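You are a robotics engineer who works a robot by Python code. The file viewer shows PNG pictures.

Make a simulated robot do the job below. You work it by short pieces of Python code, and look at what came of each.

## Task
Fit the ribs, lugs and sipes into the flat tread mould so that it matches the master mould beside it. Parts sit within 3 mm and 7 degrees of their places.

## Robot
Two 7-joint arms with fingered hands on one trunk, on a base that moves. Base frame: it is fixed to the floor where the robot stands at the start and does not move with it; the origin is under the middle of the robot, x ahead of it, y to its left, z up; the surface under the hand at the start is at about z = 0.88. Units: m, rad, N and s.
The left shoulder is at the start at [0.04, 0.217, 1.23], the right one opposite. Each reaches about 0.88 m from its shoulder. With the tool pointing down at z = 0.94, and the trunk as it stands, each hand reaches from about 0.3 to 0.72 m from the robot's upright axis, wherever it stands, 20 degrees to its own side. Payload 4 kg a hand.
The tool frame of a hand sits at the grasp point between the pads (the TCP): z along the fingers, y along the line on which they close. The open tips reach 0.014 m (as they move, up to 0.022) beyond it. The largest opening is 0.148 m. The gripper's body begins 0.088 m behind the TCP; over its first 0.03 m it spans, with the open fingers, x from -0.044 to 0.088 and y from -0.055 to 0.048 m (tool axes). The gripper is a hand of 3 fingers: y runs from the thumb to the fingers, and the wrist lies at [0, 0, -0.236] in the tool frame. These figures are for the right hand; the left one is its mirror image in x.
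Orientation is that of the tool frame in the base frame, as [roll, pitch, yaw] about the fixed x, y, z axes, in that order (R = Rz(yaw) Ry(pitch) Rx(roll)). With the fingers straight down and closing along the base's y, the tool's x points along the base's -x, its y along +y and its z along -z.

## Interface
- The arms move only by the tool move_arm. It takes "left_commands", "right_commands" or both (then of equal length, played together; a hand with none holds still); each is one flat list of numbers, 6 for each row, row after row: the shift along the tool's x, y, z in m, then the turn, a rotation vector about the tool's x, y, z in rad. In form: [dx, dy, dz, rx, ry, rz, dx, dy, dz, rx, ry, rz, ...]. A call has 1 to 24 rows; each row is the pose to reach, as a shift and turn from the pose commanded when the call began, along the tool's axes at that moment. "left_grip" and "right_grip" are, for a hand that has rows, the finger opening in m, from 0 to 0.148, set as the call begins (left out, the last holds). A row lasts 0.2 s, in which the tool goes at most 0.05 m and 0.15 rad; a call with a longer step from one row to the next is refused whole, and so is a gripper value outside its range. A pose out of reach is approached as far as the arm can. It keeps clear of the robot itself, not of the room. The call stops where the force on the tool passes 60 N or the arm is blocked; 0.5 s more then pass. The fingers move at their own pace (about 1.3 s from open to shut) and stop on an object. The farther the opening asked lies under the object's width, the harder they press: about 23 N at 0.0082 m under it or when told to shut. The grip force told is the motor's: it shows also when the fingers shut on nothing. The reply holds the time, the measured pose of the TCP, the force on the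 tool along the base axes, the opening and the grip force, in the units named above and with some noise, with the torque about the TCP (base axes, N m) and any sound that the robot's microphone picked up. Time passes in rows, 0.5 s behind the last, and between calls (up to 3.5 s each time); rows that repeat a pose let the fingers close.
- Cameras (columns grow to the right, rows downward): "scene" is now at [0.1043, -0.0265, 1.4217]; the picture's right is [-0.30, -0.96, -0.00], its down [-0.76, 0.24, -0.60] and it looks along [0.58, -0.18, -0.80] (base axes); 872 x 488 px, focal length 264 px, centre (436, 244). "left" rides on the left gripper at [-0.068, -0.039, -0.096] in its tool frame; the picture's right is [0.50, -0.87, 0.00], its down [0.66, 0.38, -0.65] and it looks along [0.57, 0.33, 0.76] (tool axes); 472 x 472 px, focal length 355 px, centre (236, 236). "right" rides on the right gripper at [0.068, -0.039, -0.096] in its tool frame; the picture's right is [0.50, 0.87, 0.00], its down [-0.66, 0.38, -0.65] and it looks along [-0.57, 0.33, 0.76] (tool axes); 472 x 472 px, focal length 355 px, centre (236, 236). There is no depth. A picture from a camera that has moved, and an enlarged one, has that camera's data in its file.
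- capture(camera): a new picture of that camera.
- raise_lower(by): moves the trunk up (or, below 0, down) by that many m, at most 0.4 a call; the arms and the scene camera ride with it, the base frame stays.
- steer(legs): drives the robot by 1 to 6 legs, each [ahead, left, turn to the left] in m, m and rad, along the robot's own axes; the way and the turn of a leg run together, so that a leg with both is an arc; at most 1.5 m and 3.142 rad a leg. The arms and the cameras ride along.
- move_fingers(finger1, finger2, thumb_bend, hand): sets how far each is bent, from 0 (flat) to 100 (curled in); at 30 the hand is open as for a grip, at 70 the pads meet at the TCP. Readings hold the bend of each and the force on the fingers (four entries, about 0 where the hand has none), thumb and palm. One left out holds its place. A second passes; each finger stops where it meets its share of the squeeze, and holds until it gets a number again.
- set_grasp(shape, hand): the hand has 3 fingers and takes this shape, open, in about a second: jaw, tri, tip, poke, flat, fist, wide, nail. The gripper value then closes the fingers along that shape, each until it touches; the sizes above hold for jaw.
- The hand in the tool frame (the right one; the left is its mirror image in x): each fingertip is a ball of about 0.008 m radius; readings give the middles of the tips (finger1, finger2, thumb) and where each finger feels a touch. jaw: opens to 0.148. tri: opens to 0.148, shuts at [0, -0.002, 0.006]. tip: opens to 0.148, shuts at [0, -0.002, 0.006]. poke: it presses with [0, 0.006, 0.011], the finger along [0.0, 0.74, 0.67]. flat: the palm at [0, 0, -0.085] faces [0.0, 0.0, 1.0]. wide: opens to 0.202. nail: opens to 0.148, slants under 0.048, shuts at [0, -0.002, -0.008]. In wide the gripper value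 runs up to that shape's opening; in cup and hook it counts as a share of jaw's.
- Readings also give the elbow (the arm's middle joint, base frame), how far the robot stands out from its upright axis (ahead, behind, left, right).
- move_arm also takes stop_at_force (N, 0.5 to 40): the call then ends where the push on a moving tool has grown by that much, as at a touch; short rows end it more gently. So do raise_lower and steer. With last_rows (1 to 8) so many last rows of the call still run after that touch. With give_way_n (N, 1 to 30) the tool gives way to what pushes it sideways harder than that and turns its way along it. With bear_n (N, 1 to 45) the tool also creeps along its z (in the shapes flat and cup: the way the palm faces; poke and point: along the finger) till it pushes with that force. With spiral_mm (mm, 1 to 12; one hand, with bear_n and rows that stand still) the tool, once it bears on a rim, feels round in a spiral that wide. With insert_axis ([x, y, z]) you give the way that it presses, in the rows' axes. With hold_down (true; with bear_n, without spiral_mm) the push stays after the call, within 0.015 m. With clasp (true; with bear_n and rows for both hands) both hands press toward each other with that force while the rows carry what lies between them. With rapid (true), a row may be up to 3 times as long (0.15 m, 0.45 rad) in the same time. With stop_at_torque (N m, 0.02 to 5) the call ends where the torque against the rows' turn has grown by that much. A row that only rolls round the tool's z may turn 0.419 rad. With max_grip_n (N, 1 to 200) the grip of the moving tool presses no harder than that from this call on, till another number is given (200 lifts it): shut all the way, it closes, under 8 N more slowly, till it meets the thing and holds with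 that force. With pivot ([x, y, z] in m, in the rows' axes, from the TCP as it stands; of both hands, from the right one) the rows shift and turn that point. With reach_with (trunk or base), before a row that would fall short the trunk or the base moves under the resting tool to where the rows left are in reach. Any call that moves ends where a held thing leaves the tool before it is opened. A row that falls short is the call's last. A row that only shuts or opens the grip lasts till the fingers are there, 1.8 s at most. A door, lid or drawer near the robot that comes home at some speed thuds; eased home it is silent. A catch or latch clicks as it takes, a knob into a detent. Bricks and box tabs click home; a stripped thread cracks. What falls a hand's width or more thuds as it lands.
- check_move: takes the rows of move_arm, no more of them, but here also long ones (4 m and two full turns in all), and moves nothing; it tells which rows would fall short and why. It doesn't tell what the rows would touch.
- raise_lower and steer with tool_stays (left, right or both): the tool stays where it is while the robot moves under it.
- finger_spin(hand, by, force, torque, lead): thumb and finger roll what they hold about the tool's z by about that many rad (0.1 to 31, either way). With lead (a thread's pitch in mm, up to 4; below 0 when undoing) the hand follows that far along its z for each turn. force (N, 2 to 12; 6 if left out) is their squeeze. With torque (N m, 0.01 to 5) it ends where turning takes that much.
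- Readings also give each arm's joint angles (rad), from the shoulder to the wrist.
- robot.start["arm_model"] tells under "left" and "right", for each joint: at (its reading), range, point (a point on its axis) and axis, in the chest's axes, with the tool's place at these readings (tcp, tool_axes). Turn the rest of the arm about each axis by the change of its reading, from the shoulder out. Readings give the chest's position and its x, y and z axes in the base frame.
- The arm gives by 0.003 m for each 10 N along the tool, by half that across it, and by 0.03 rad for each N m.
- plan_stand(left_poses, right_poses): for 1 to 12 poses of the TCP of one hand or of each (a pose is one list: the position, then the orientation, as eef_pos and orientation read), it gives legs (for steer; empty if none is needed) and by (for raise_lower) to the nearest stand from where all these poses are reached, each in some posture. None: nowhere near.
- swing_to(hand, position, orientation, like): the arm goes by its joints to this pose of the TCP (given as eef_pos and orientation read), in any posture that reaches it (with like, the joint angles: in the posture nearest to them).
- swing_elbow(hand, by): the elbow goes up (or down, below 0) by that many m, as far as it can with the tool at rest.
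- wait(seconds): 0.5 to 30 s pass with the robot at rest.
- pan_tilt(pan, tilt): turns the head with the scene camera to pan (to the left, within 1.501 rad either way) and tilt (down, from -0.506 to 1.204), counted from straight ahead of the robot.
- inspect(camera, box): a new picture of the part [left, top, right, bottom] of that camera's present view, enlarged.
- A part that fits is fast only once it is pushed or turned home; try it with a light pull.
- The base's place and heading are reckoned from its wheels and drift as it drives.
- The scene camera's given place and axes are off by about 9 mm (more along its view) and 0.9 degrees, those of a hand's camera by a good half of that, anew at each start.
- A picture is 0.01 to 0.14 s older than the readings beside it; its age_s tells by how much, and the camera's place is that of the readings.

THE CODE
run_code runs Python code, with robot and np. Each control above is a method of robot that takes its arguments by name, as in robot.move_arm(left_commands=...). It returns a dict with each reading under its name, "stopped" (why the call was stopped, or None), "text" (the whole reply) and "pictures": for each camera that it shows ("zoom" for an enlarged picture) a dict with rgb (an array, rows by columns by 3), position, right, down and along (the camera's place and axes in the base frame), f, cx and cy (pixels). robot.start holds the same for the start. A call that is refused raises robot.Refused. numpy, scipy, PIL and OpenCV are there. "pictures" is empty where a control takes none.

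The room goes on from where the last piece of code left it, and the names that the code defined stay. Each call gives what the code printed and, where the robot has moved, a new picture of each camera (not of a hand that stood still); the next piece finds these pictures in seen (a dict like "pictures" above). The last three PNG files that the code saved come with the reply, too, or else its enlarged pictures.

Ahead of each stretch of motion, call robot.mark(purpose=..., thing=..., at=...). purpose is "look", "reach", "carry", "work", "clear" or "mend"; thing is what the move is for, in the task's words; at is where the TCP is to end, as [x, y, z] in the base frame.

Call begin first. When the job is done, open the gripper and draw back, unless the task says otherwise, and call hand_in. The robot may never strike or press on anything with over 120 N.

Request:
begin()

```text
The code runs in /workdir/runs/start0.
t: 0.0
left_eef_pos: [0.4531, -0.0003, 1.1722]
left_orientation: [3.141, -0.001, -3.138]
left_wrist_force: [-0.5, 0.5, 0.4]
left_wrist_torque: [0.03, -0.01, 0.0]
left_width: 0.1478
left_grip_force: 0.0
left_shape: jaw
left_bend: [30.0, 30.0, 30.0]
left_finger forces: [0.0, 0.0, 0.0, 0.0, 0.0, 0.0]
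left_fingertips: [[-0.0707, 0.041, 0.0058], [0.0708, 0.0409, 0.0059], [-0.001, -0.082, 0.0068]]
left_joint angles: [1.988, 0.223, -1.571, 1.6, -1.834, 2.019, -0.846]
left_elbow: [0.3732, 0.2677, 1.3755]
right_eef_pos: [0.3831, -0.3539, 1.138]
right_orientation: [3.14, 0.0, -3.142]
right_wrist_force: [0.3, 0.6, -0.3]
right_wrist_torque: [0.04, 0.02, -0.01]
right_width: 0.1479
right_grip_force: 0.0
right_shape: jaw
right_bend: [30.0, 30.0, 30.0]
right_finger forces: [0.0, 0.0, 0.0, 0.0, 0.1, 0.0]
right_fingertips: [[0.0707, 0.0409, 0.0058], [-0.0712, 0.0416, 0.0067], [0.0005, -0.0819, 0.0067]]
right_joint angles: [-0.361, 2.225, 0.429, 2.047, -1.477, 1.538, 1.78]
right_elbow: [0.1464, -0.4973, 1.4369]
trunk travel left (down, up): [-0.4, 0.106]
robot x, y, heading: [0.0026, 0.0017, -0.001]
stands out: [0.548, 0.276, 0.323, 0.583]
chest position: [0.0039, -0.0017, 1.2282]
chest axes: [[1.0, 0.0, -0.004], [0.0, 1.0, 0.0015], [0.004, -0.0015, 1.0]]
head pan, tilt: [-0.3, 0.918]
at 0 s; pictures: scene, right, left
```

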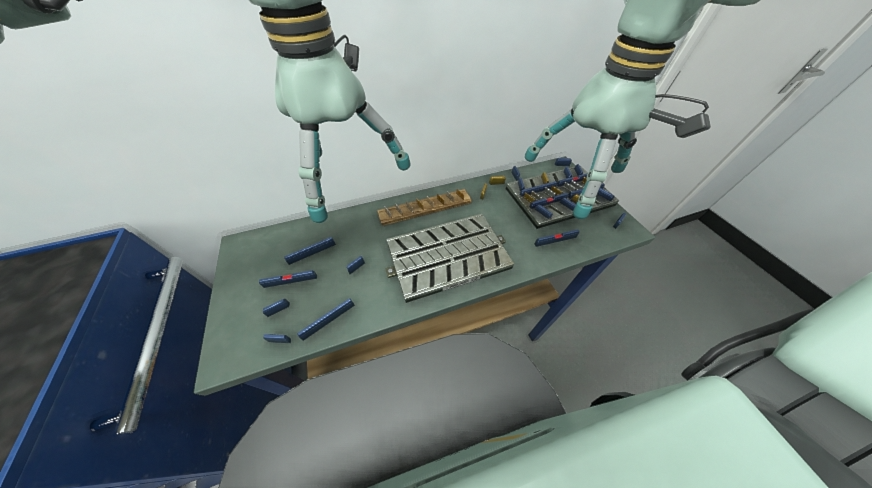

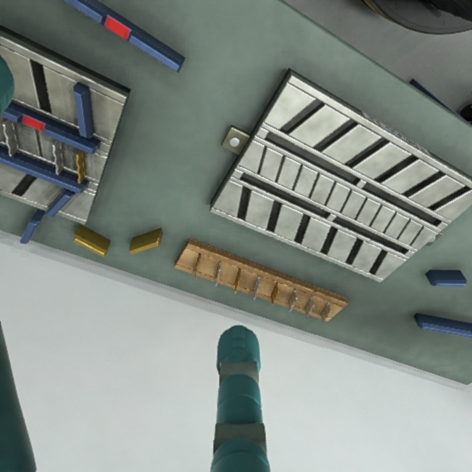

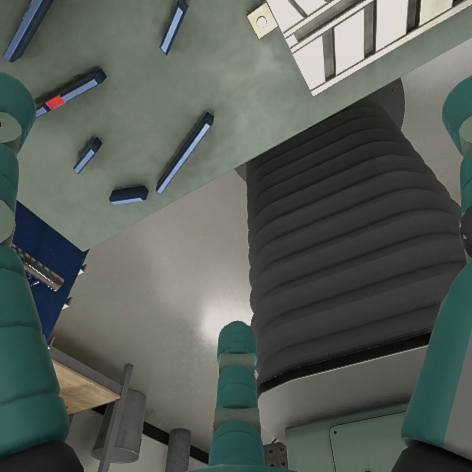

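```python
import numpy as np, cv2, json
from PIL import Image
print(robot.start.keys())
for k,v in robot.start['pictures'].items():
    print(k, {a:(b if a!='rgb' else b.shape) for a,b in v.items()})
print(robot.start['arm_model'])
r=robot.inspect(camera='scene', box=[490,140,650,260])
print(r.keys()); print({a:(b if a!='rgb' else b.shape) for a,b in r['pictures']['zoom'].items()})
r=robot.inspect(camera='scene', box=[365,175,525,310])
r=robot.inspect(camera='scene', box=[240,225,390,355])
```

```text
dict_keys(['stopped', 'text', 't', 'left_eef_pos', 'left_orientation', 'left_wrist_force', 'left_wrist_torque', 'left_width', 'left_grip_force', 'left_shape', 'left_bend', 'left_finger forces', 'left_fingertips', 'left_joint angles', 'left_elbow', 'right_eef_pos', 'right_orientation', 'right_wrist_force', 'right_wrist_torque', 'right_width', 'right_grip_force', 'right_shape', 'right_bend', 'right_finger forces', 'right_fingertips', 'right_joint angles', 'right_elbow', 'trunk travel left (down, up)', 'robot x, y, heading', 'stands out', 'chest position', 'chest axes', 'head pan, tilt', 'pictures', 'arm_model'])
scene {'position': array([ 0.1043, -0.0265,  1.4217]), 'right': array([-2.955e-01, -9.553e-01, -3.000e-04]), 'down': array([-0.7613,  0.2356, -0.6041]), 'along': array([ 0.5772, -0.1783, -0.7969]), 'f': 263.9, 'cx': 436.0, 'cy': 244.0, 'age_s': 0.03, 'rgb': (488, 872, 3)}
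right {'position': array([ 0.3161, -0.394 ,  1.2358]), 'right': array([-0.4999,  0.8661,  0.0013]), 'down': array([0.6553, 0.3772, 0.6544]), 'along': array([ 0.5663,  0.328 , -0.7561]), 'f': 355.1, 'cx': 236.0, 'cy': 236.0, 'age_s': 0.027, 'rgb': (472, 472, 3)}
left {'position': array([ 0.5213, -0.0396,  1.2687]), 'right': array([-4.985e-01, -8.670e-01,  7.000e-04]), 'down': array([-0.6553,  0.3772,  0.6545]), 'along': array([-0.5677,  0.3258, -0.756 ]), 'f': 355.1, 'cx': 236.0, 'cy': 236.0, 'age_s': 0.034, 'rgb': (472, 472, 3)}
{'left': {'at': [1.98741, 0.22375, -1.57115, 1.60134, -1.83504, 2.01882, -0.84666], 'range': [[-1.15192, 2.96706], [-0.40143, 2.56563], [-2.56563, 2.56563], [0.03491, 2.51327], [-2.86234, 2.86234], [-2.86234, 2.86234], [-3.00197, 3.00197]], 'point': [[0.0351, 0.1483, 0.0007], [0.0351, 0.2184, 0.0006], [0.1326, 0.2428, 0.0442], [0.3663, 0.2704, 0.1487], [0.4088, 0.189, 0.1678], [0.4419, 0.0036, 0.1828], [0.4423, 0.0034, 0.1278]], 'axis': [[0.0, -1.0, 0.0015], [-0.4083, 0.0014, 0.9128], [-0.8901, -0.2226, -0.3978], [0.4083, -0.001, -0.9129], [-0.1755, 0.9813, -0.0796], [0.5687, 0.6521, 0.5013], [-0.0065, 0.0039, 1.0]], 'slides': [False, False, False, False, False, False, False], 'tcp': [0.4435, 0.0027, -0.0528], 'tool_axes': [[-1.0, -0.0027, -0.0065], [-0.0027, 1.0, -0.0039], [0.0065, -0.0039, -1.0]]}, 'right': {'at': [-0.36093, 2.22529, 0.42953, 2.0471, -1.4769, 1.53694, 1.78058], 'range': [[-1.15192, 2.96706], [-0.40143, 2.56563], [-2.56563, 2.56563], [0.03491, 2.51327], [-2.86234, 2.86234], [-2.86234, 2.86234], [-3.00197, 3.00197]], 'point': [[0.0351, -0.1445, 0.0012], [0.0351, -0.2147, 0.0013], [0.0584, -0.3015, 0.0639], [0.1419, -0.4965, 0.2098], [0.2286, -0.4619, 0.201], [0.3726, -0.3507, 0.15], [0.373, -0.3507, 0.095]], 'axis': [[0.0, -1.0,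 0.0015], [-0.9369, 0.0005, 0.3495], [0.2127, -0.7925, 0.5716], [-0.1381, 0.5547, 0.8205], [0.7621, 0.5886, -0.2697], [-0.1754, 0.8464, -0.5028], [0.0086, -0.0013, -1.0]], 'slides': [False, False, False, False, False, False, False], 'tcp': [0.3746, -0.351, -0.0857], 'tool_axes': [[-1.0, 0.0008, -0.0086], [0.0008, 1.0, -0.0013], [0.0086, -0.0013, -1.0]]}}
dict_keys(['stopped', 'text', '4.07 times; it has an f, cx and cy of its own', 'pictures'])
{'position': array([ 0.1043, -0.0265,  1.4217]), 'right': array([-2.955e-01, -9.553e-01, -3.000e-04]), 'down': array([-0.7613,  0.2356, -0.6041]), 'along': array([ 0.5772, -0.1783, -0.7969]), 'f': 1073.2, 'cx': -108.9, 'cy': 422.9, 'age_s': 0.03, 'rgb': (488, 872, 3)}
at 0 s; pictures: 002_zoom.png, 003_zoom.png, 004_zoom.png
```

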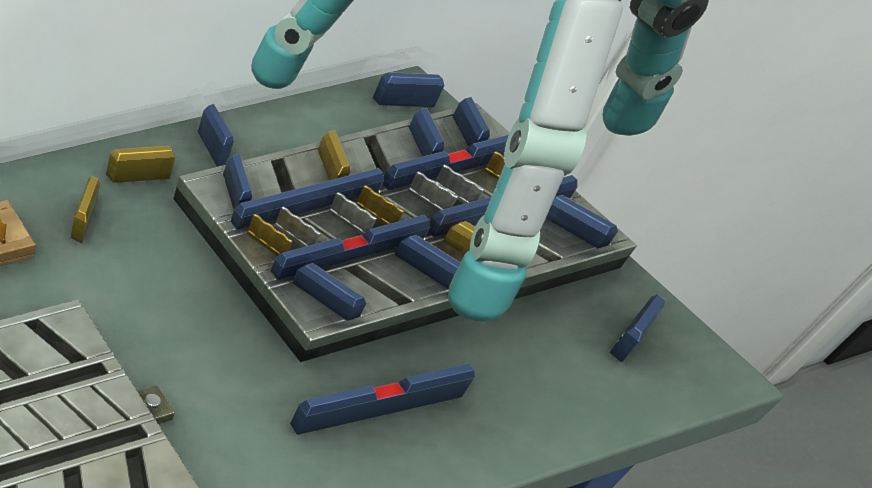

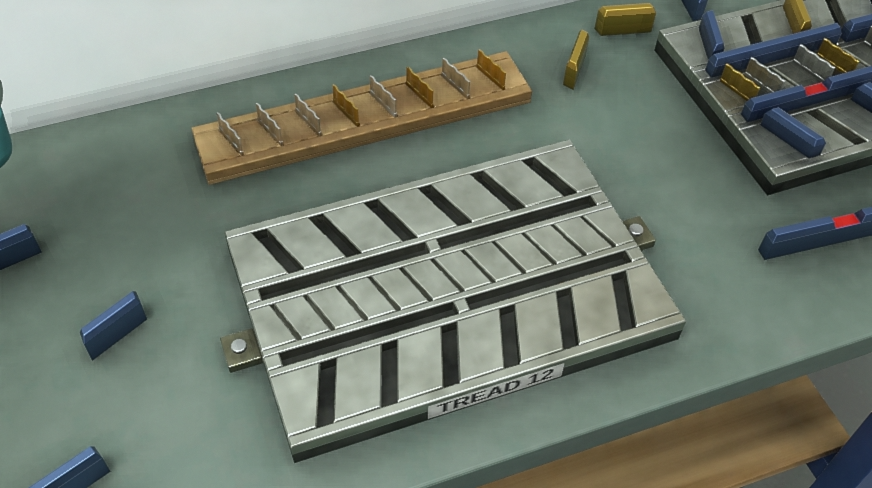

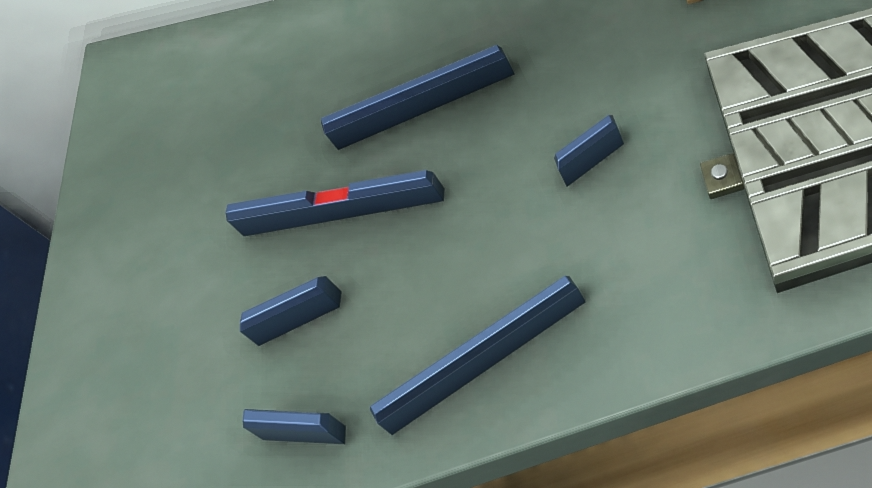

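```python
Z={}
def zoom(cam,box,name=None):
    r=robot.inspect(camera=cam, box=box)
    p=r['pictures']['zoom']
    if name: Z[name]=p
    return p
zoom('scene',[500,150,630,230],'master0')
zoom('right',[0,0,200,260],'rm0')
zoom('right',[160,220,360,340],'rsipe0')
```

```text
at 0 s; pictures: 005_zoom.png, 006_zoom.png, 007_zoom.png
```

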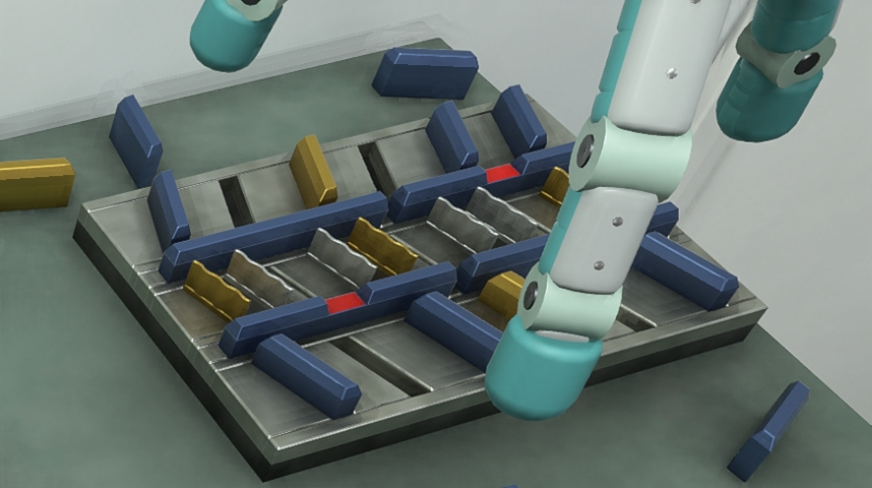

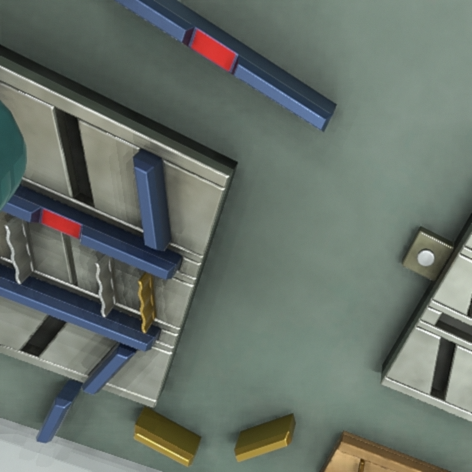

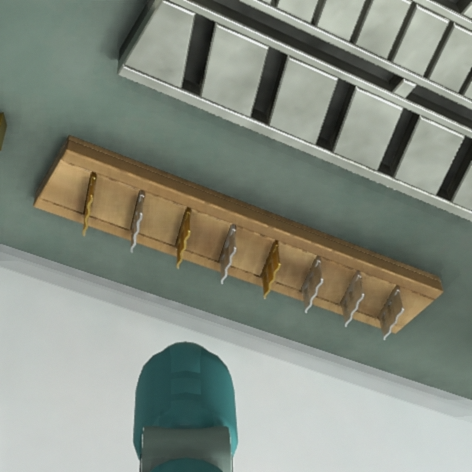

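```python
def ray(p,u,v):
    d=np.array(p['along'])+np.array(p['right'])*(u-p['cx'])/p['f']+np.array(p['down'])*(v-p['cy'])/p['f']
    return d/np.linalg.norm(d)
def hit(p,u,v,z):
    d=ray(p,u,v); o=np.array(p['position']); return o+d*(z-o[2])/d[2]
def proj(p,X):
    X=np.asarray(X,float)-np.array(p['position'])
    zz=X@np.array(p['along'])
    return np.stack([p['cx']+p['f']*(X@np.array(p['right']))/zz, p['cy']+p['f']*(X@np.array(p['down']))/zz],-1)
def tri(obs):
    A=np.zeros((3,3));b=np.zeros(3)
    for p,u,v in obs:
        d=ray(p,u,v);M=np.eye(3)-np.outer(d,d);A+=M;b+=M@np.array(p['position'])
    X=np.linalg.solve(A,b)
    res=[np.linalg.norm(np.cross(X-np.array(p['position']),ray(p,u,v))) for p,u,v in obs]
    return X,np.round(res,4)
def ortho(p,z,xr,yr,res=0.0005):
    # image: up = +x, right = -y
    xs=np.arange(xr[1],xr[0],-res); ys=np.arange(yr[1],yr[0],-res)
    Xg,Yg=np.meshgrid(xs,ys,indexing='ij')
    uv=proj(p,np.stack([Xg,Yg,np.full_like(Xg,z)],-1)).astype(np.float32)
    return cv2.remap(p['rgb'],uv[...,0]-0.5,uv[...,1]-0.5,cv2.INTER_CUBIC)
def save(n,a): Image.fromarray(a).save(n)
S0=robot.start['pictures']
pm=zoom('scene',[365,175,525,310],'mould0')
# mould corners: scene zoom (227,232) far-left top ; right cam (382,281)?; 
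print(tri([(pm,227,232),(S0['right'],381,281)]))
print(tri([(pm,571,141),(S0['right'],211,207)]))
print(tri([(pm,685,318),(S0['right'],290,69)]))
print(tri([(pm,637,229),(S0['right'],235,142)]))
print(tri([(pm,238,345),(S0['left'],262,20)]))
print(tri([(pm,293,446),(S0['left'],313,96)]))
```

```text
(array([ 0.53670605, -0.03016055,  0.89877065]), array([0.0021, 0.0021]))
(array([ 0.54532808, -0.29516316,  0.89689892]), array([0.0001, 0.0001]))
(array([ 0.37507286, -0.30357573,  0.89685724]), array([0.001, 0.001]))
(array([ 0.4613967 , -0.31033779,  0.88810063]), array([0.0021, 0.0021]))
(array([ 0.45231104, -0.02404264,  0.88107515]), array([0.0045, 0.0045]))
(array([ 0.36595778, -0.04057382,  0.89127103]), array([0.0031, 0.0031]))
at 0 s; pictures: 008_zoom.png
```

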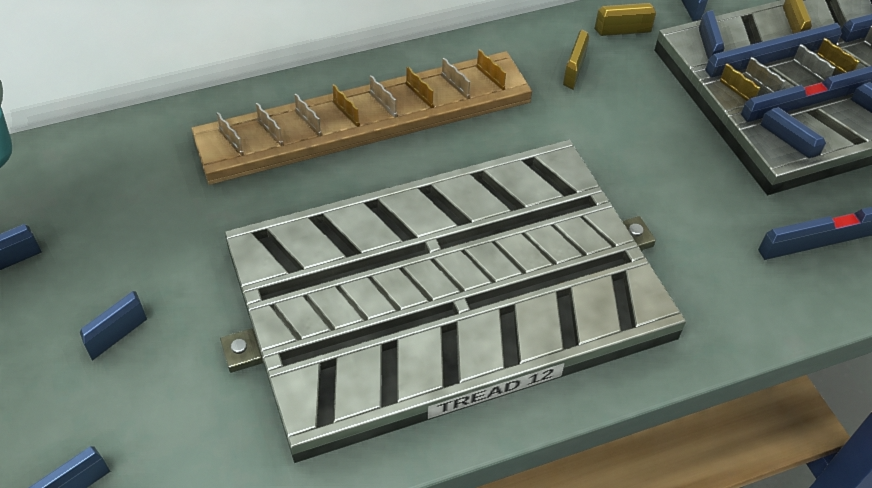

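```python
pM=zoom('scene',[495,145,640,240],'master1')
a=ortho(pm,0.897,(0.33,0.68),(-0.36,0.02),0.0004); save('o_mould.png',a)
b=ortho(pM,0.897,(0.36,0.72),(-0.78,-0.36),0.0004); save('o_master.png',b)
c=ortho(S0['scene'],0.88,(0.28,0.72),(-0.85,0.35),0.001); save('o_all.png',c)
```

```text
at 0 s; pictures: o_mould.png, o_master.png, o_all.png
```

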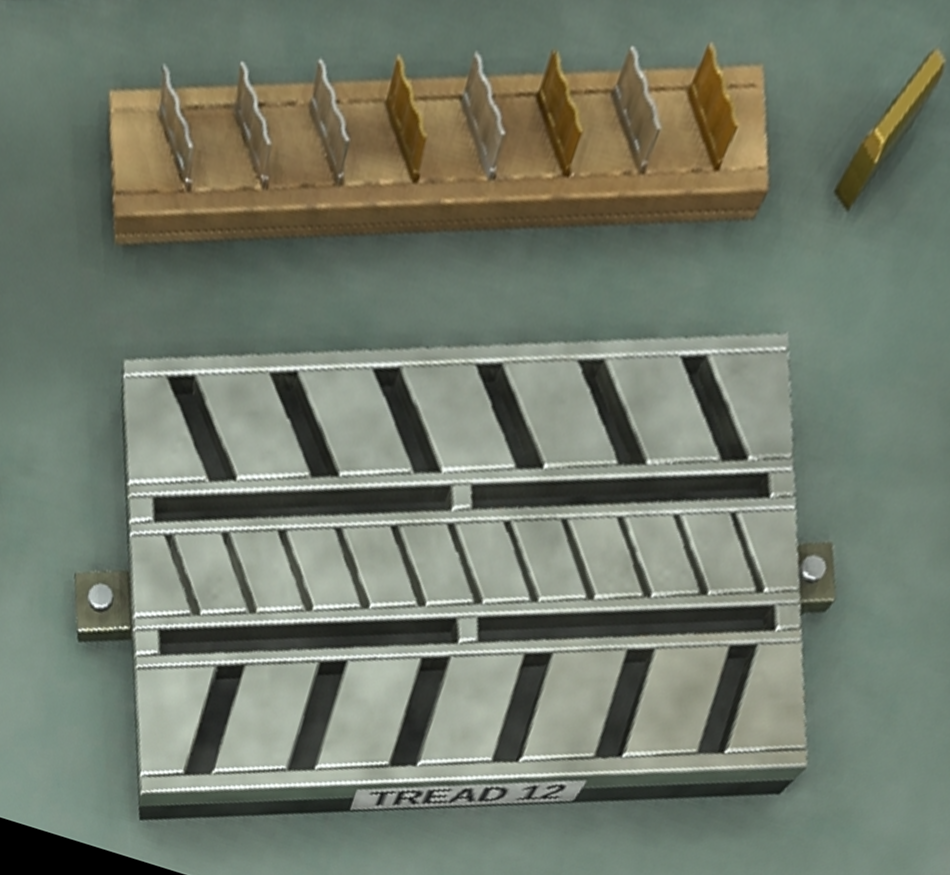

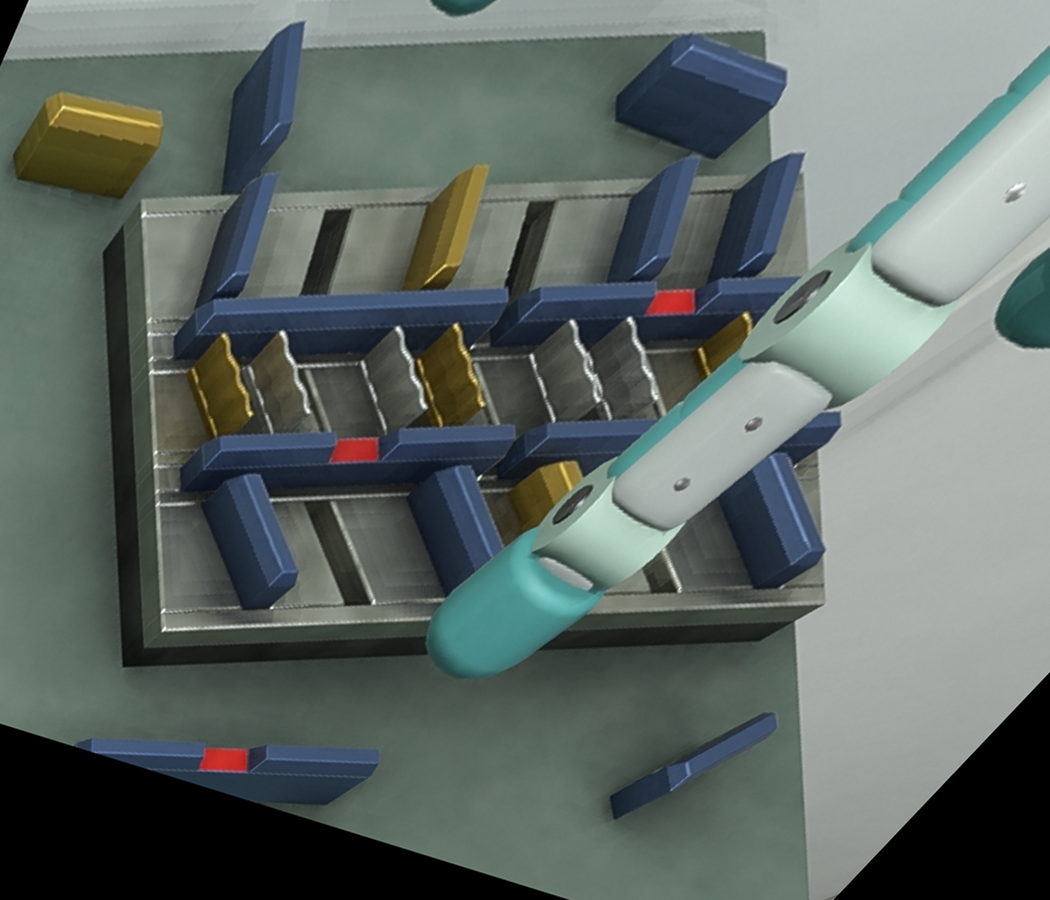

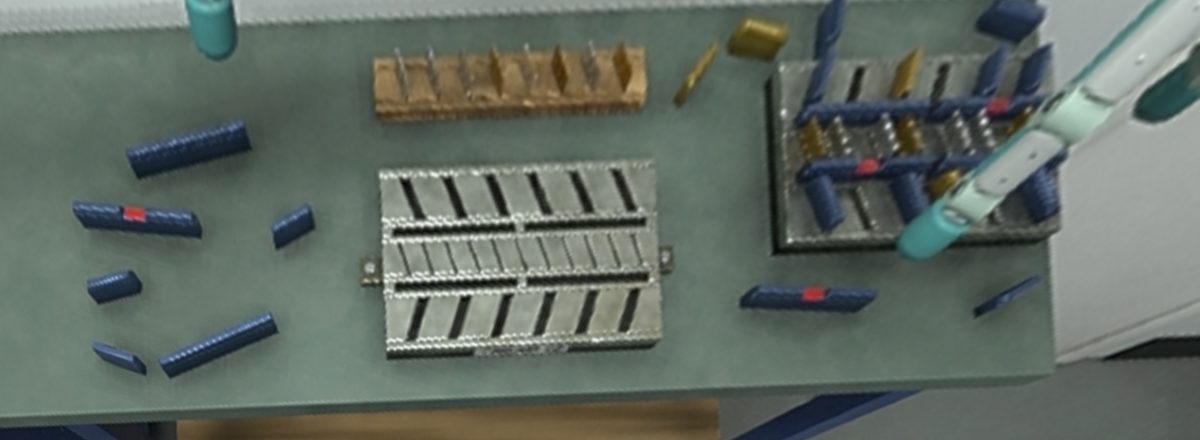

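```python
zoom('left',[60,120,180,220],'l_lugs')
zoom('left',[20,55,120,135],'l_red')
zoom('left',[130,0,210,80],'l_lug3')
```

```text
at 0 s; pictures: 010_zoom.png, 011_zoom.png, 012_zoom.png
```

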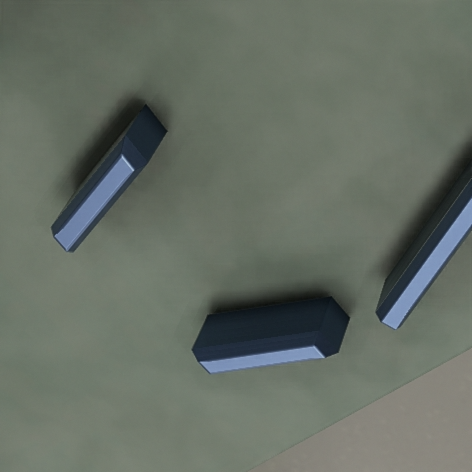

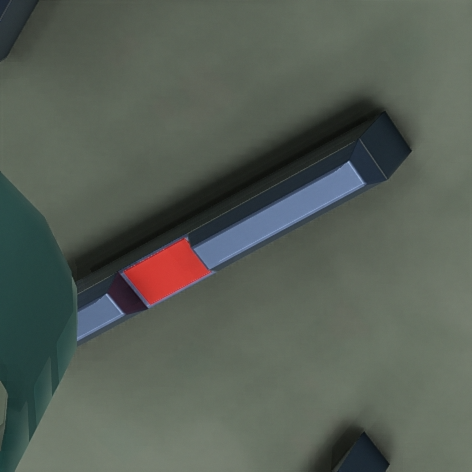

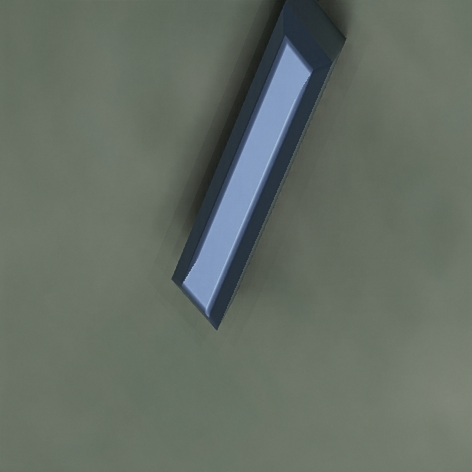

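```python
zoom('right',[10,170,110,260],'r_a')
zoom('right',[65,200,175,280],'r_b')
zoom('right',[0,70,120,200],'r_c')
```

```text
at 0 s; pictures: 013_zoom.png, 014_zoom.png, 015_zoom.png
```

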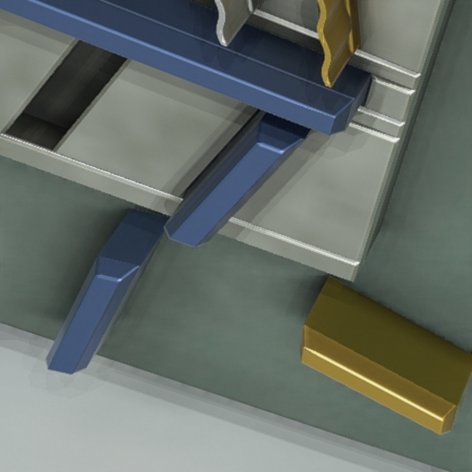

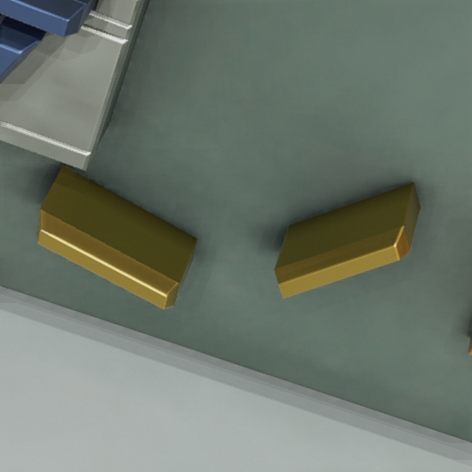

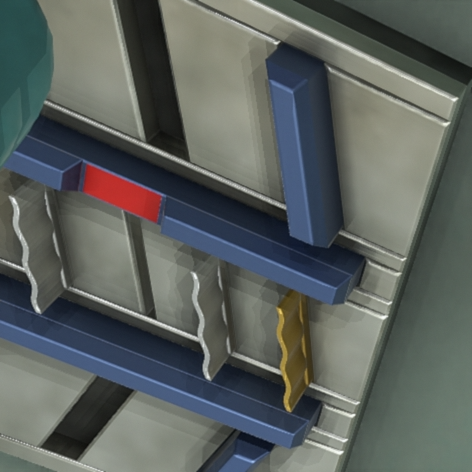

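```python
zoom('scene',[500,160,580,205],'s_a')
zoom('scene',[545,150,625,195],'s_b')
zoom('scene',[530,190,640,250],'s_c')
```

```text
at 0 s; pictures: 016_zoom.png, 017_zoom.png, 018_zoom.png
```

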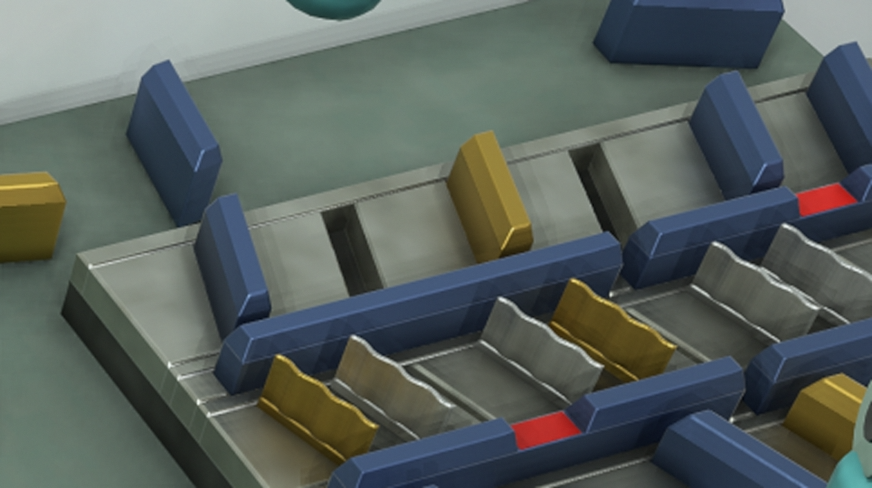

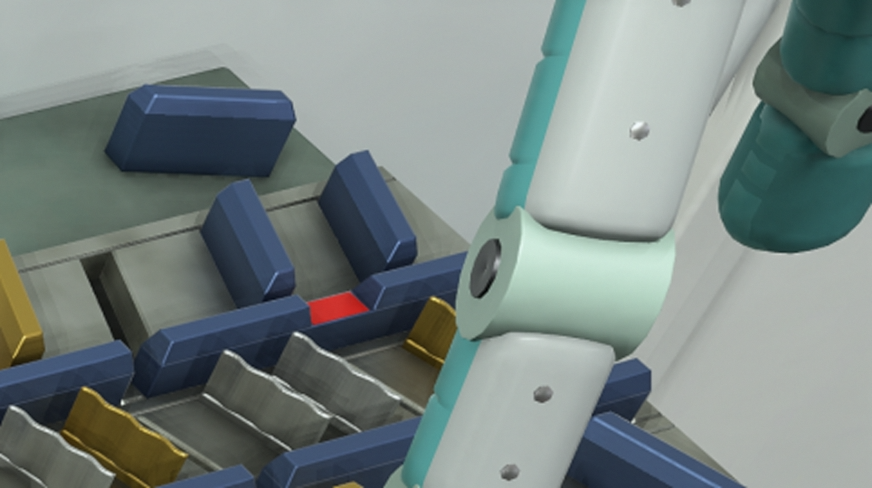

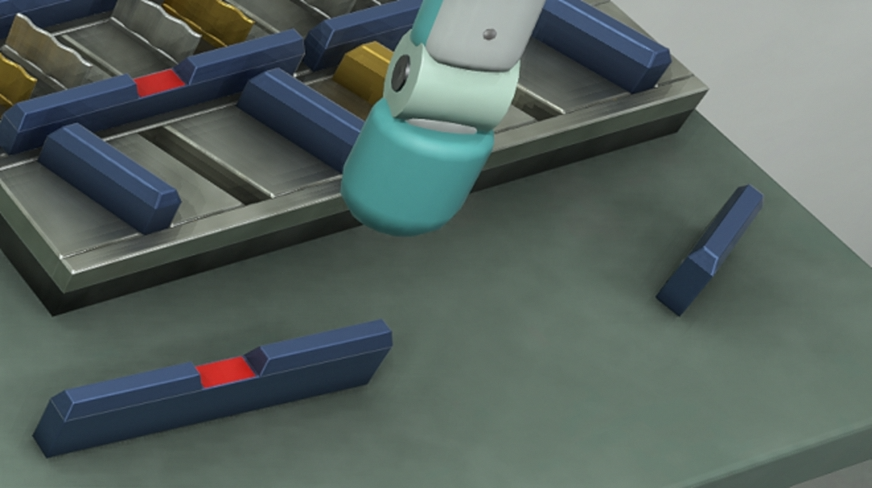

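```python
np.set_printoptions(precision=4,suppress=True,linewidth=160)
for i in range(4):
    r=robot.capture(camera='right'); p=r['pictures']['right']
    print(p['position'],p['right'],p['down'],p['along'],p['age_s'])
print(r['text'], r.keys())
for i in range(2):
    r=robot.capture(camera='scene'); p=r['pictures']['scene']
    print(p['position'],p['right'],p['down'],p['along'],p['age_s'])
print(robot.start['text'])
print([m for m in dir(robot) if not m.startswith('_')])
```

```text
[ 0.3161 -0.394   1.2358] [-0.4999  0.8661  0.0013] [0.6553 0.3772 0.6544] [ 0.5663  0.328  -0.7561] 0.027
[ 0.3161 -0.394   1.2358] [-0.4999  0.8661  0.0013] [0.6553 0.3772 0.6544] [ 0.5663  0.328  -0.7561] 0.027
[ 0.3161 -0.394   1.2358] [-0.4999  0.8661  0.0013] [0.6553 0.3772 0.6544] [ 0.5663  0.328  -0.7561] 0.027
[ 0.3161 -0.394   1.2358] [-0.4999  0.8661  0.0013] [0.6553 0.3772 0.6544] [ 0.5663  0.328  -0.7561] 0.027
taken dict_keys(['stopped', 'text', 'taken', 'pictures'])
[ 0.1043 -0.0265  1.4217] [-0.2955 -0.9553 -0.0003] [-0.7613  0.2356 -0.6041] [ 0.5772 -0.1783 -0.7969] 0.03
[ 0.1043 -0.0265  1.4217] [-0.2955 -0.9553 -0.0003] [-0.7613  0.2356 -0.6041] [ 0.5772 -0.1783 -0.7969] 0.03
t: 0.0
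left_eef_pos: [0.4531, -0.0003, 1.1722]
left_orientation: [3.141, -0.001, -3.138]
left_wrist_force: [-0.5, 0.5, 0.4]
left_wrist_torque: [0.03, -0.01, 0.0]
left_width: 0.1478
left_grip_force: 0.0
left_shape: jaw
left_bend: [30.0, 30.0, 30.0]
left_finger forces: [0.0, 0.0, 0.0, 0.0, 0.0, 0.0]
left_fingertips: [[-0.0707, 0.041, 0.0058], [0.0708, 0.0409, 0.0059], [-0.001, -0.082, 0.0068]]
left_joint angles: [1.988, 0.223, -1.571, 1.6, -1.834, 2.019, -0.846]
left_elbow: [0.3732, 0.2677, 1.3755]
right_eef_pos: [0.3831, -0.3539, 1.138]
right_orientation: [3.14, 0.0, -3.142]
right_wrist_force: [0.3, 0.6, -0.3]
right_wrist_torque: [0.04, 0.02, -0.01]
right_width: 0.1479
right_grip_force: 0.0
right_shape: jaw
right_bend: [30.0, 30.0, 30.0]
right_finger forces: [0.0, 0.0, 0.0, 0.0, 0.1, 0.0]
right_fingertips: [[0.0707, 0.0409, 0.0058], [-0.0712, 0.0416, 0.0067], [0.0005, -0.0819, 0.0067]]
right_joint angles: [-0.361, 2.225, 0.429, 2.047, -1.477, 1.538, 1.78]
right_elbow: [0.1464, -0.4973, 1.4369]
trunk travel left (down, up): [-0.4, 0.106]
robot x, y, heading: [0.0026, 0.0017, -0.001]
stands out: [0.548, 0.276, 0.323, 0.583]
chest position: [0.0039, -0.0017, 1.2282]
chest axes: [[1.0, 0.0, -0.004], [0.0, 1.0, 0.0015], [0.004, -0.0015, 1.0]]
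head pan, tilt: [-0.3, 0.918]
['Refused', 'start']
at 0 s; pictures: none, as the robot has not moved
```

```python
import time, pickle
def mosaic(cam,box,k=4):
    # high-res picture of box (in native px) at k times, from tiles
    W,H=(872,488) if cam=='scene' else (472,472)
    tw,th=W/k,H/k
    l,t,r_,b=box
    nx=int(np.ceil((r_-l)/(tw-4))); ny=int(np.ceil((b-t)/(th-4)))
    out=np.zeros((int((b-t)*k),int((r_-l)*k),3),np.uint8)
    base=None
    for j in range(ny):
        for i in range(nx):
            x0=int(min(l+i*int(tw-4),W-np.ceil(tw))); y0=int(min(t+j*int(th-4),H-np.ceil(th)))
            p=robot.inspect(camera=cam,box=[x0,y0,x0+tw,y0+th])['pictures']['zoom']
            if base is None:
                f0=263.9 if cam=='scene' else 355.1
                base=dict(position=p['position'],right=p['right'],down=p['down'],along=p['along'],f=f0*k,cx=(W/2-l)*k,cy=(H/2-t)*k,cam=cam)
            s=base['f']/p['f']
            # pixel-centre convention: continuous coords, pixel i covers [i,i+1]
            M=np.array([[s,0,base['cx']-s*p['cx']+0.5*s-0.5],[0,s,base['cy']-s*p['cy']+0.5*s-0.5]])
            w=cv2.warpAffine(p['rgb'],M,(out.shape[1],out.shape[0]),flags=cv2.INTER_LINEAR,borderMode=cv2.BORDER_REPLICATE)
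            m=np.zeros(p['rgb'].shape[:2],np.uint8); m[:]=1
            m=cv2.warpAffine(m,M,(out.shape[1],out.shape[0]),flags=cv2.INTER_NEAREST)
            m2=cv2.erode(m,np.ones((5,5),np.uint8))
            sel=(m2>0)|((m>0)&(out.sum(2)==0))
            out[sel]=w[sel]
    base['rgb']=out
    return base
t0=time.time()
V={}
V['s0']=mosaic('scene',[240,140,660,360],6)
print(time.time()-t0)
V['r0']=mosaic('right',[0,0,472,360],4)
V['l0']=mosaic('left',[0,0,472,236],4)
print(time.time()-t0)
save('s0.png',V['s0']['rgb']);save('r0.png',V['r0']['rgb']);save('l0.png',V['l0']['rgb'])
```

```text
10.358955383300781
33.38065791130066
at 0 s; pictures: r0.png, l0.png
```

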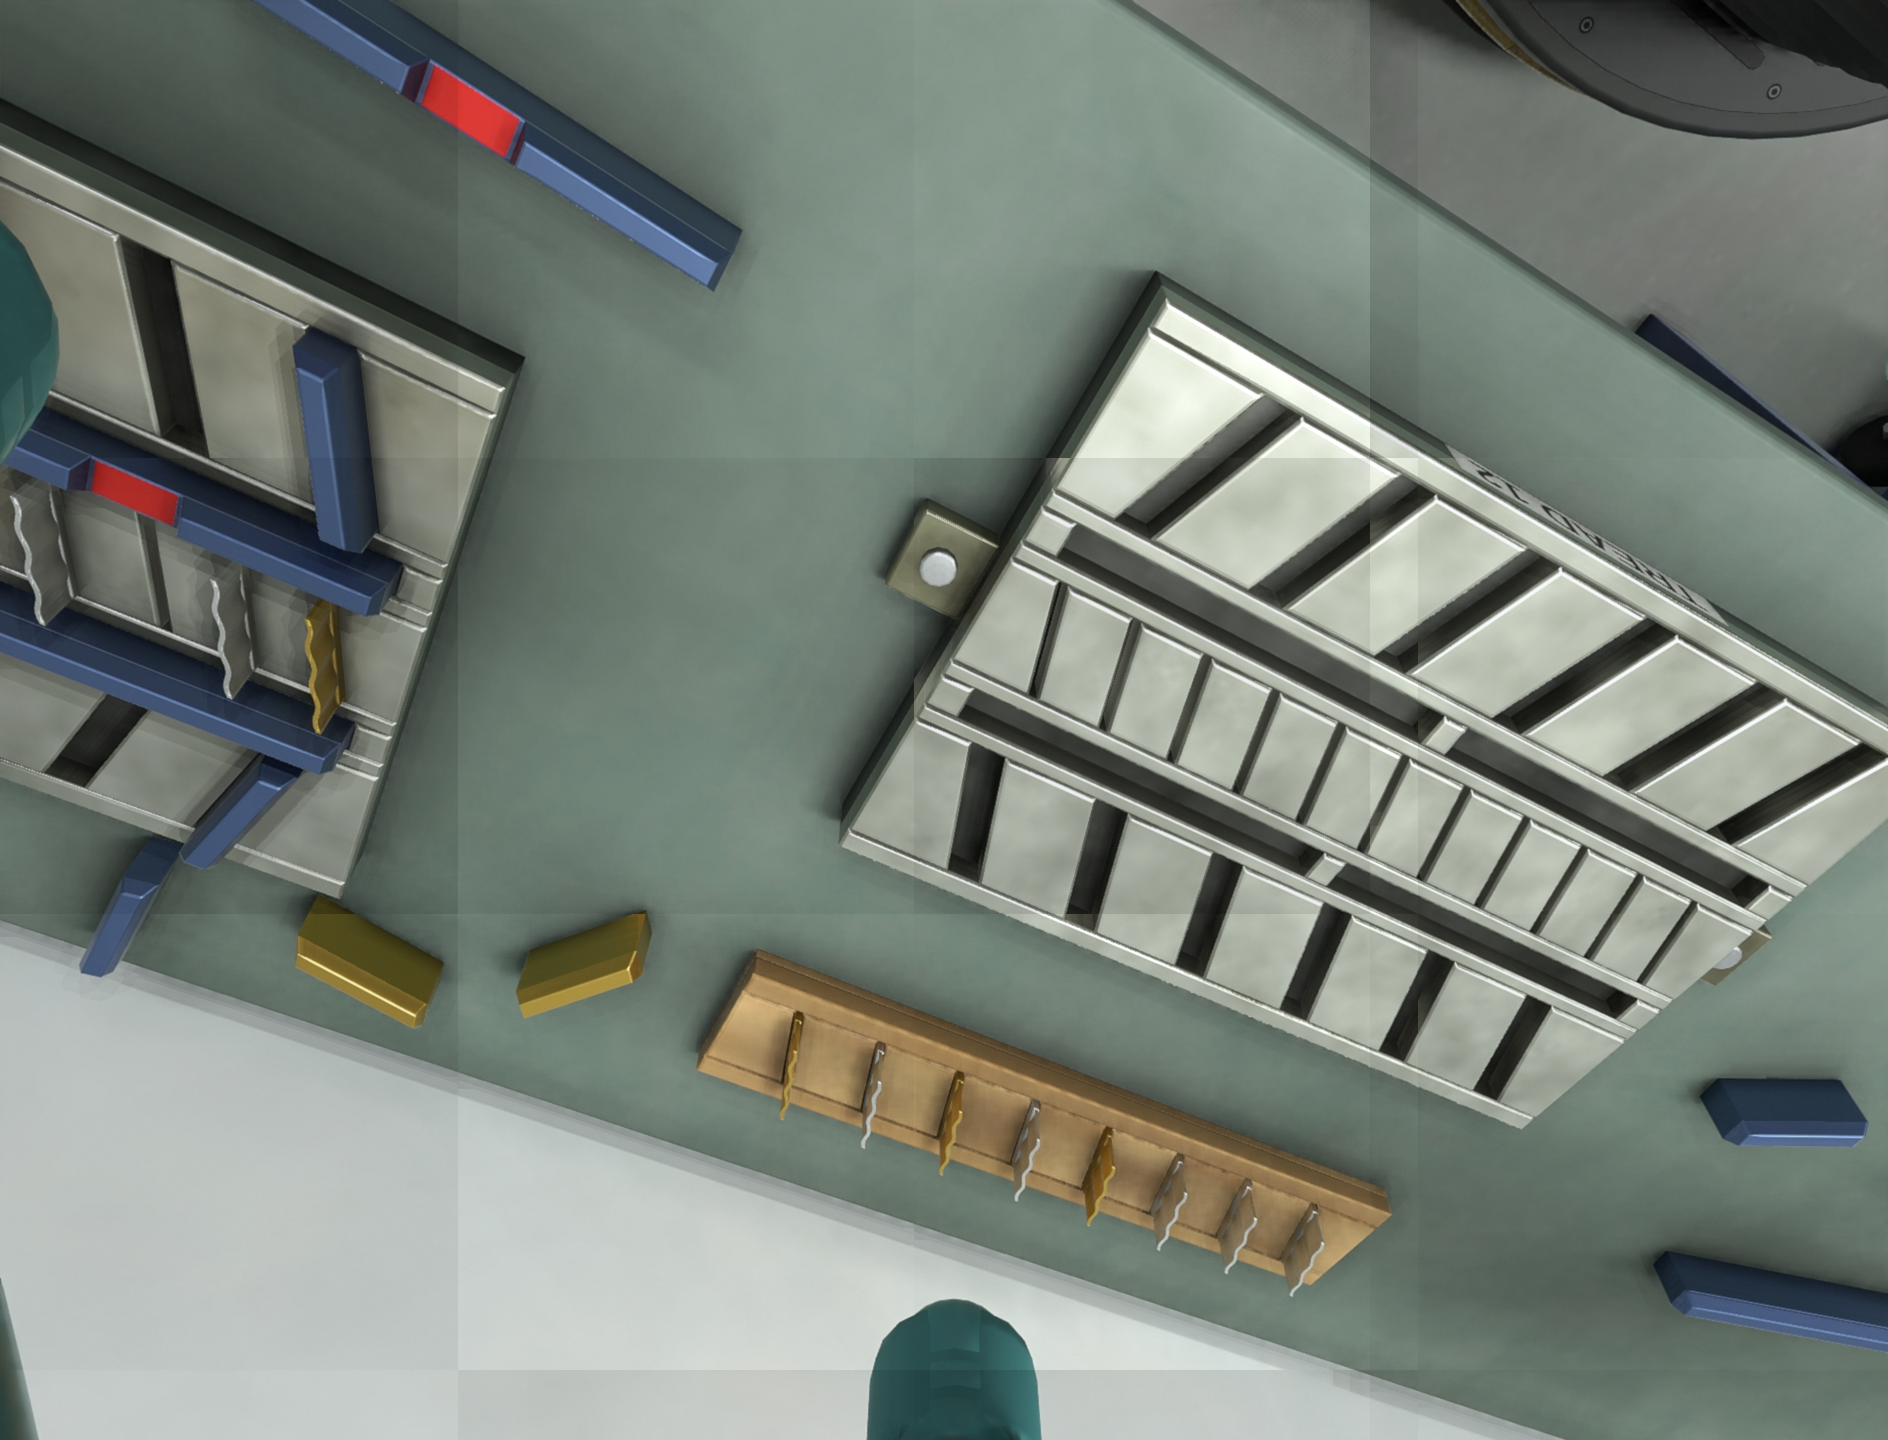

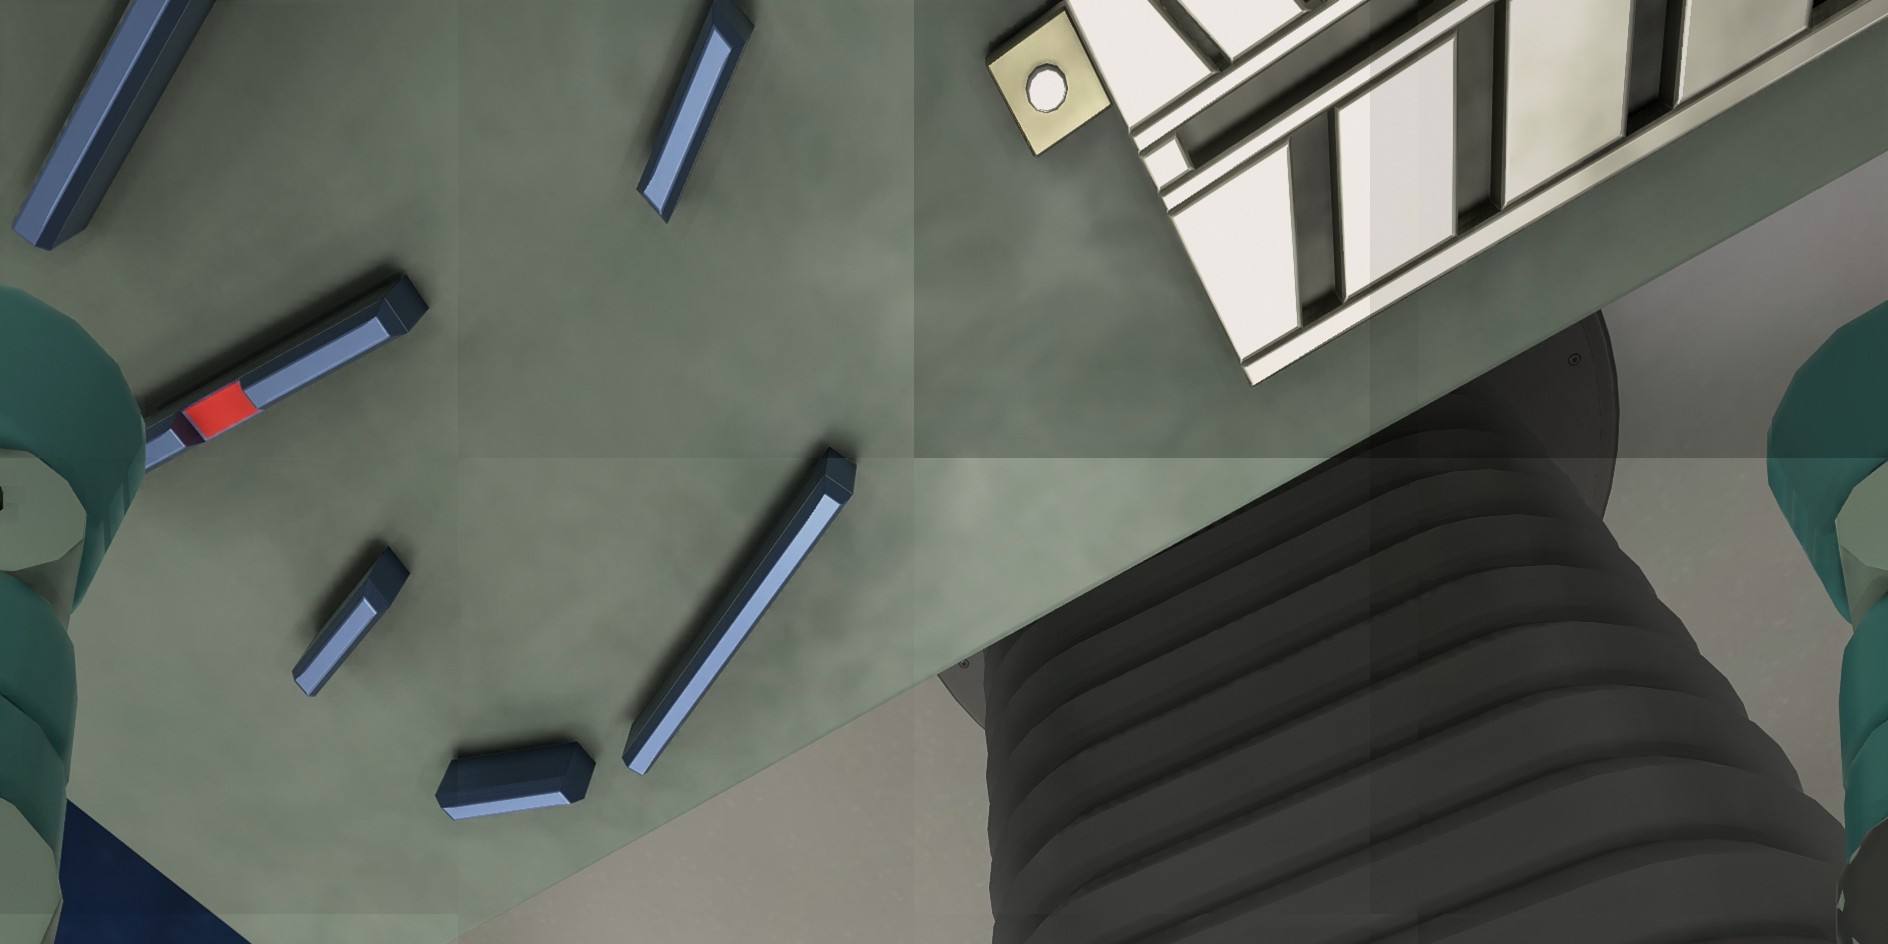

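```python
def crop(p,box,s=1.0):
    l,t,r_,b=[int(x) for x in box]
    l=max(l,0);t=max(t,0)
    q=dict(p); im=p['rgb'][t:b,l:r_]
    if s!=1: im=cv2.resize(im,None,fx=s,fy=s,interpolation=cv2.INTER_CUBIC if s>1 else cv2.INTER_AREA)
    q['rgb']=im; q['f']=p['f']*s; q['cx']=(p['cx']-l)*s; q['cy']=(p['cy']-t)*s
    return q
def big(p,s=2): return cv2.resize(p['rgb'],None,fx=s,fy=s,interpolation=cv2.INTER_CUBIC)
a=zoom('left',[270,0,348,78]); b=zoom('right',[235,110,313,188])
save('a.png',np.hstack([big(a),big(b)]))
save('s0c.png',crop(V['s0'],[800,200,1750,1000],1.5)['rgb'])
```

```text
at 0 s; pictures: a.png, s0c.png
```

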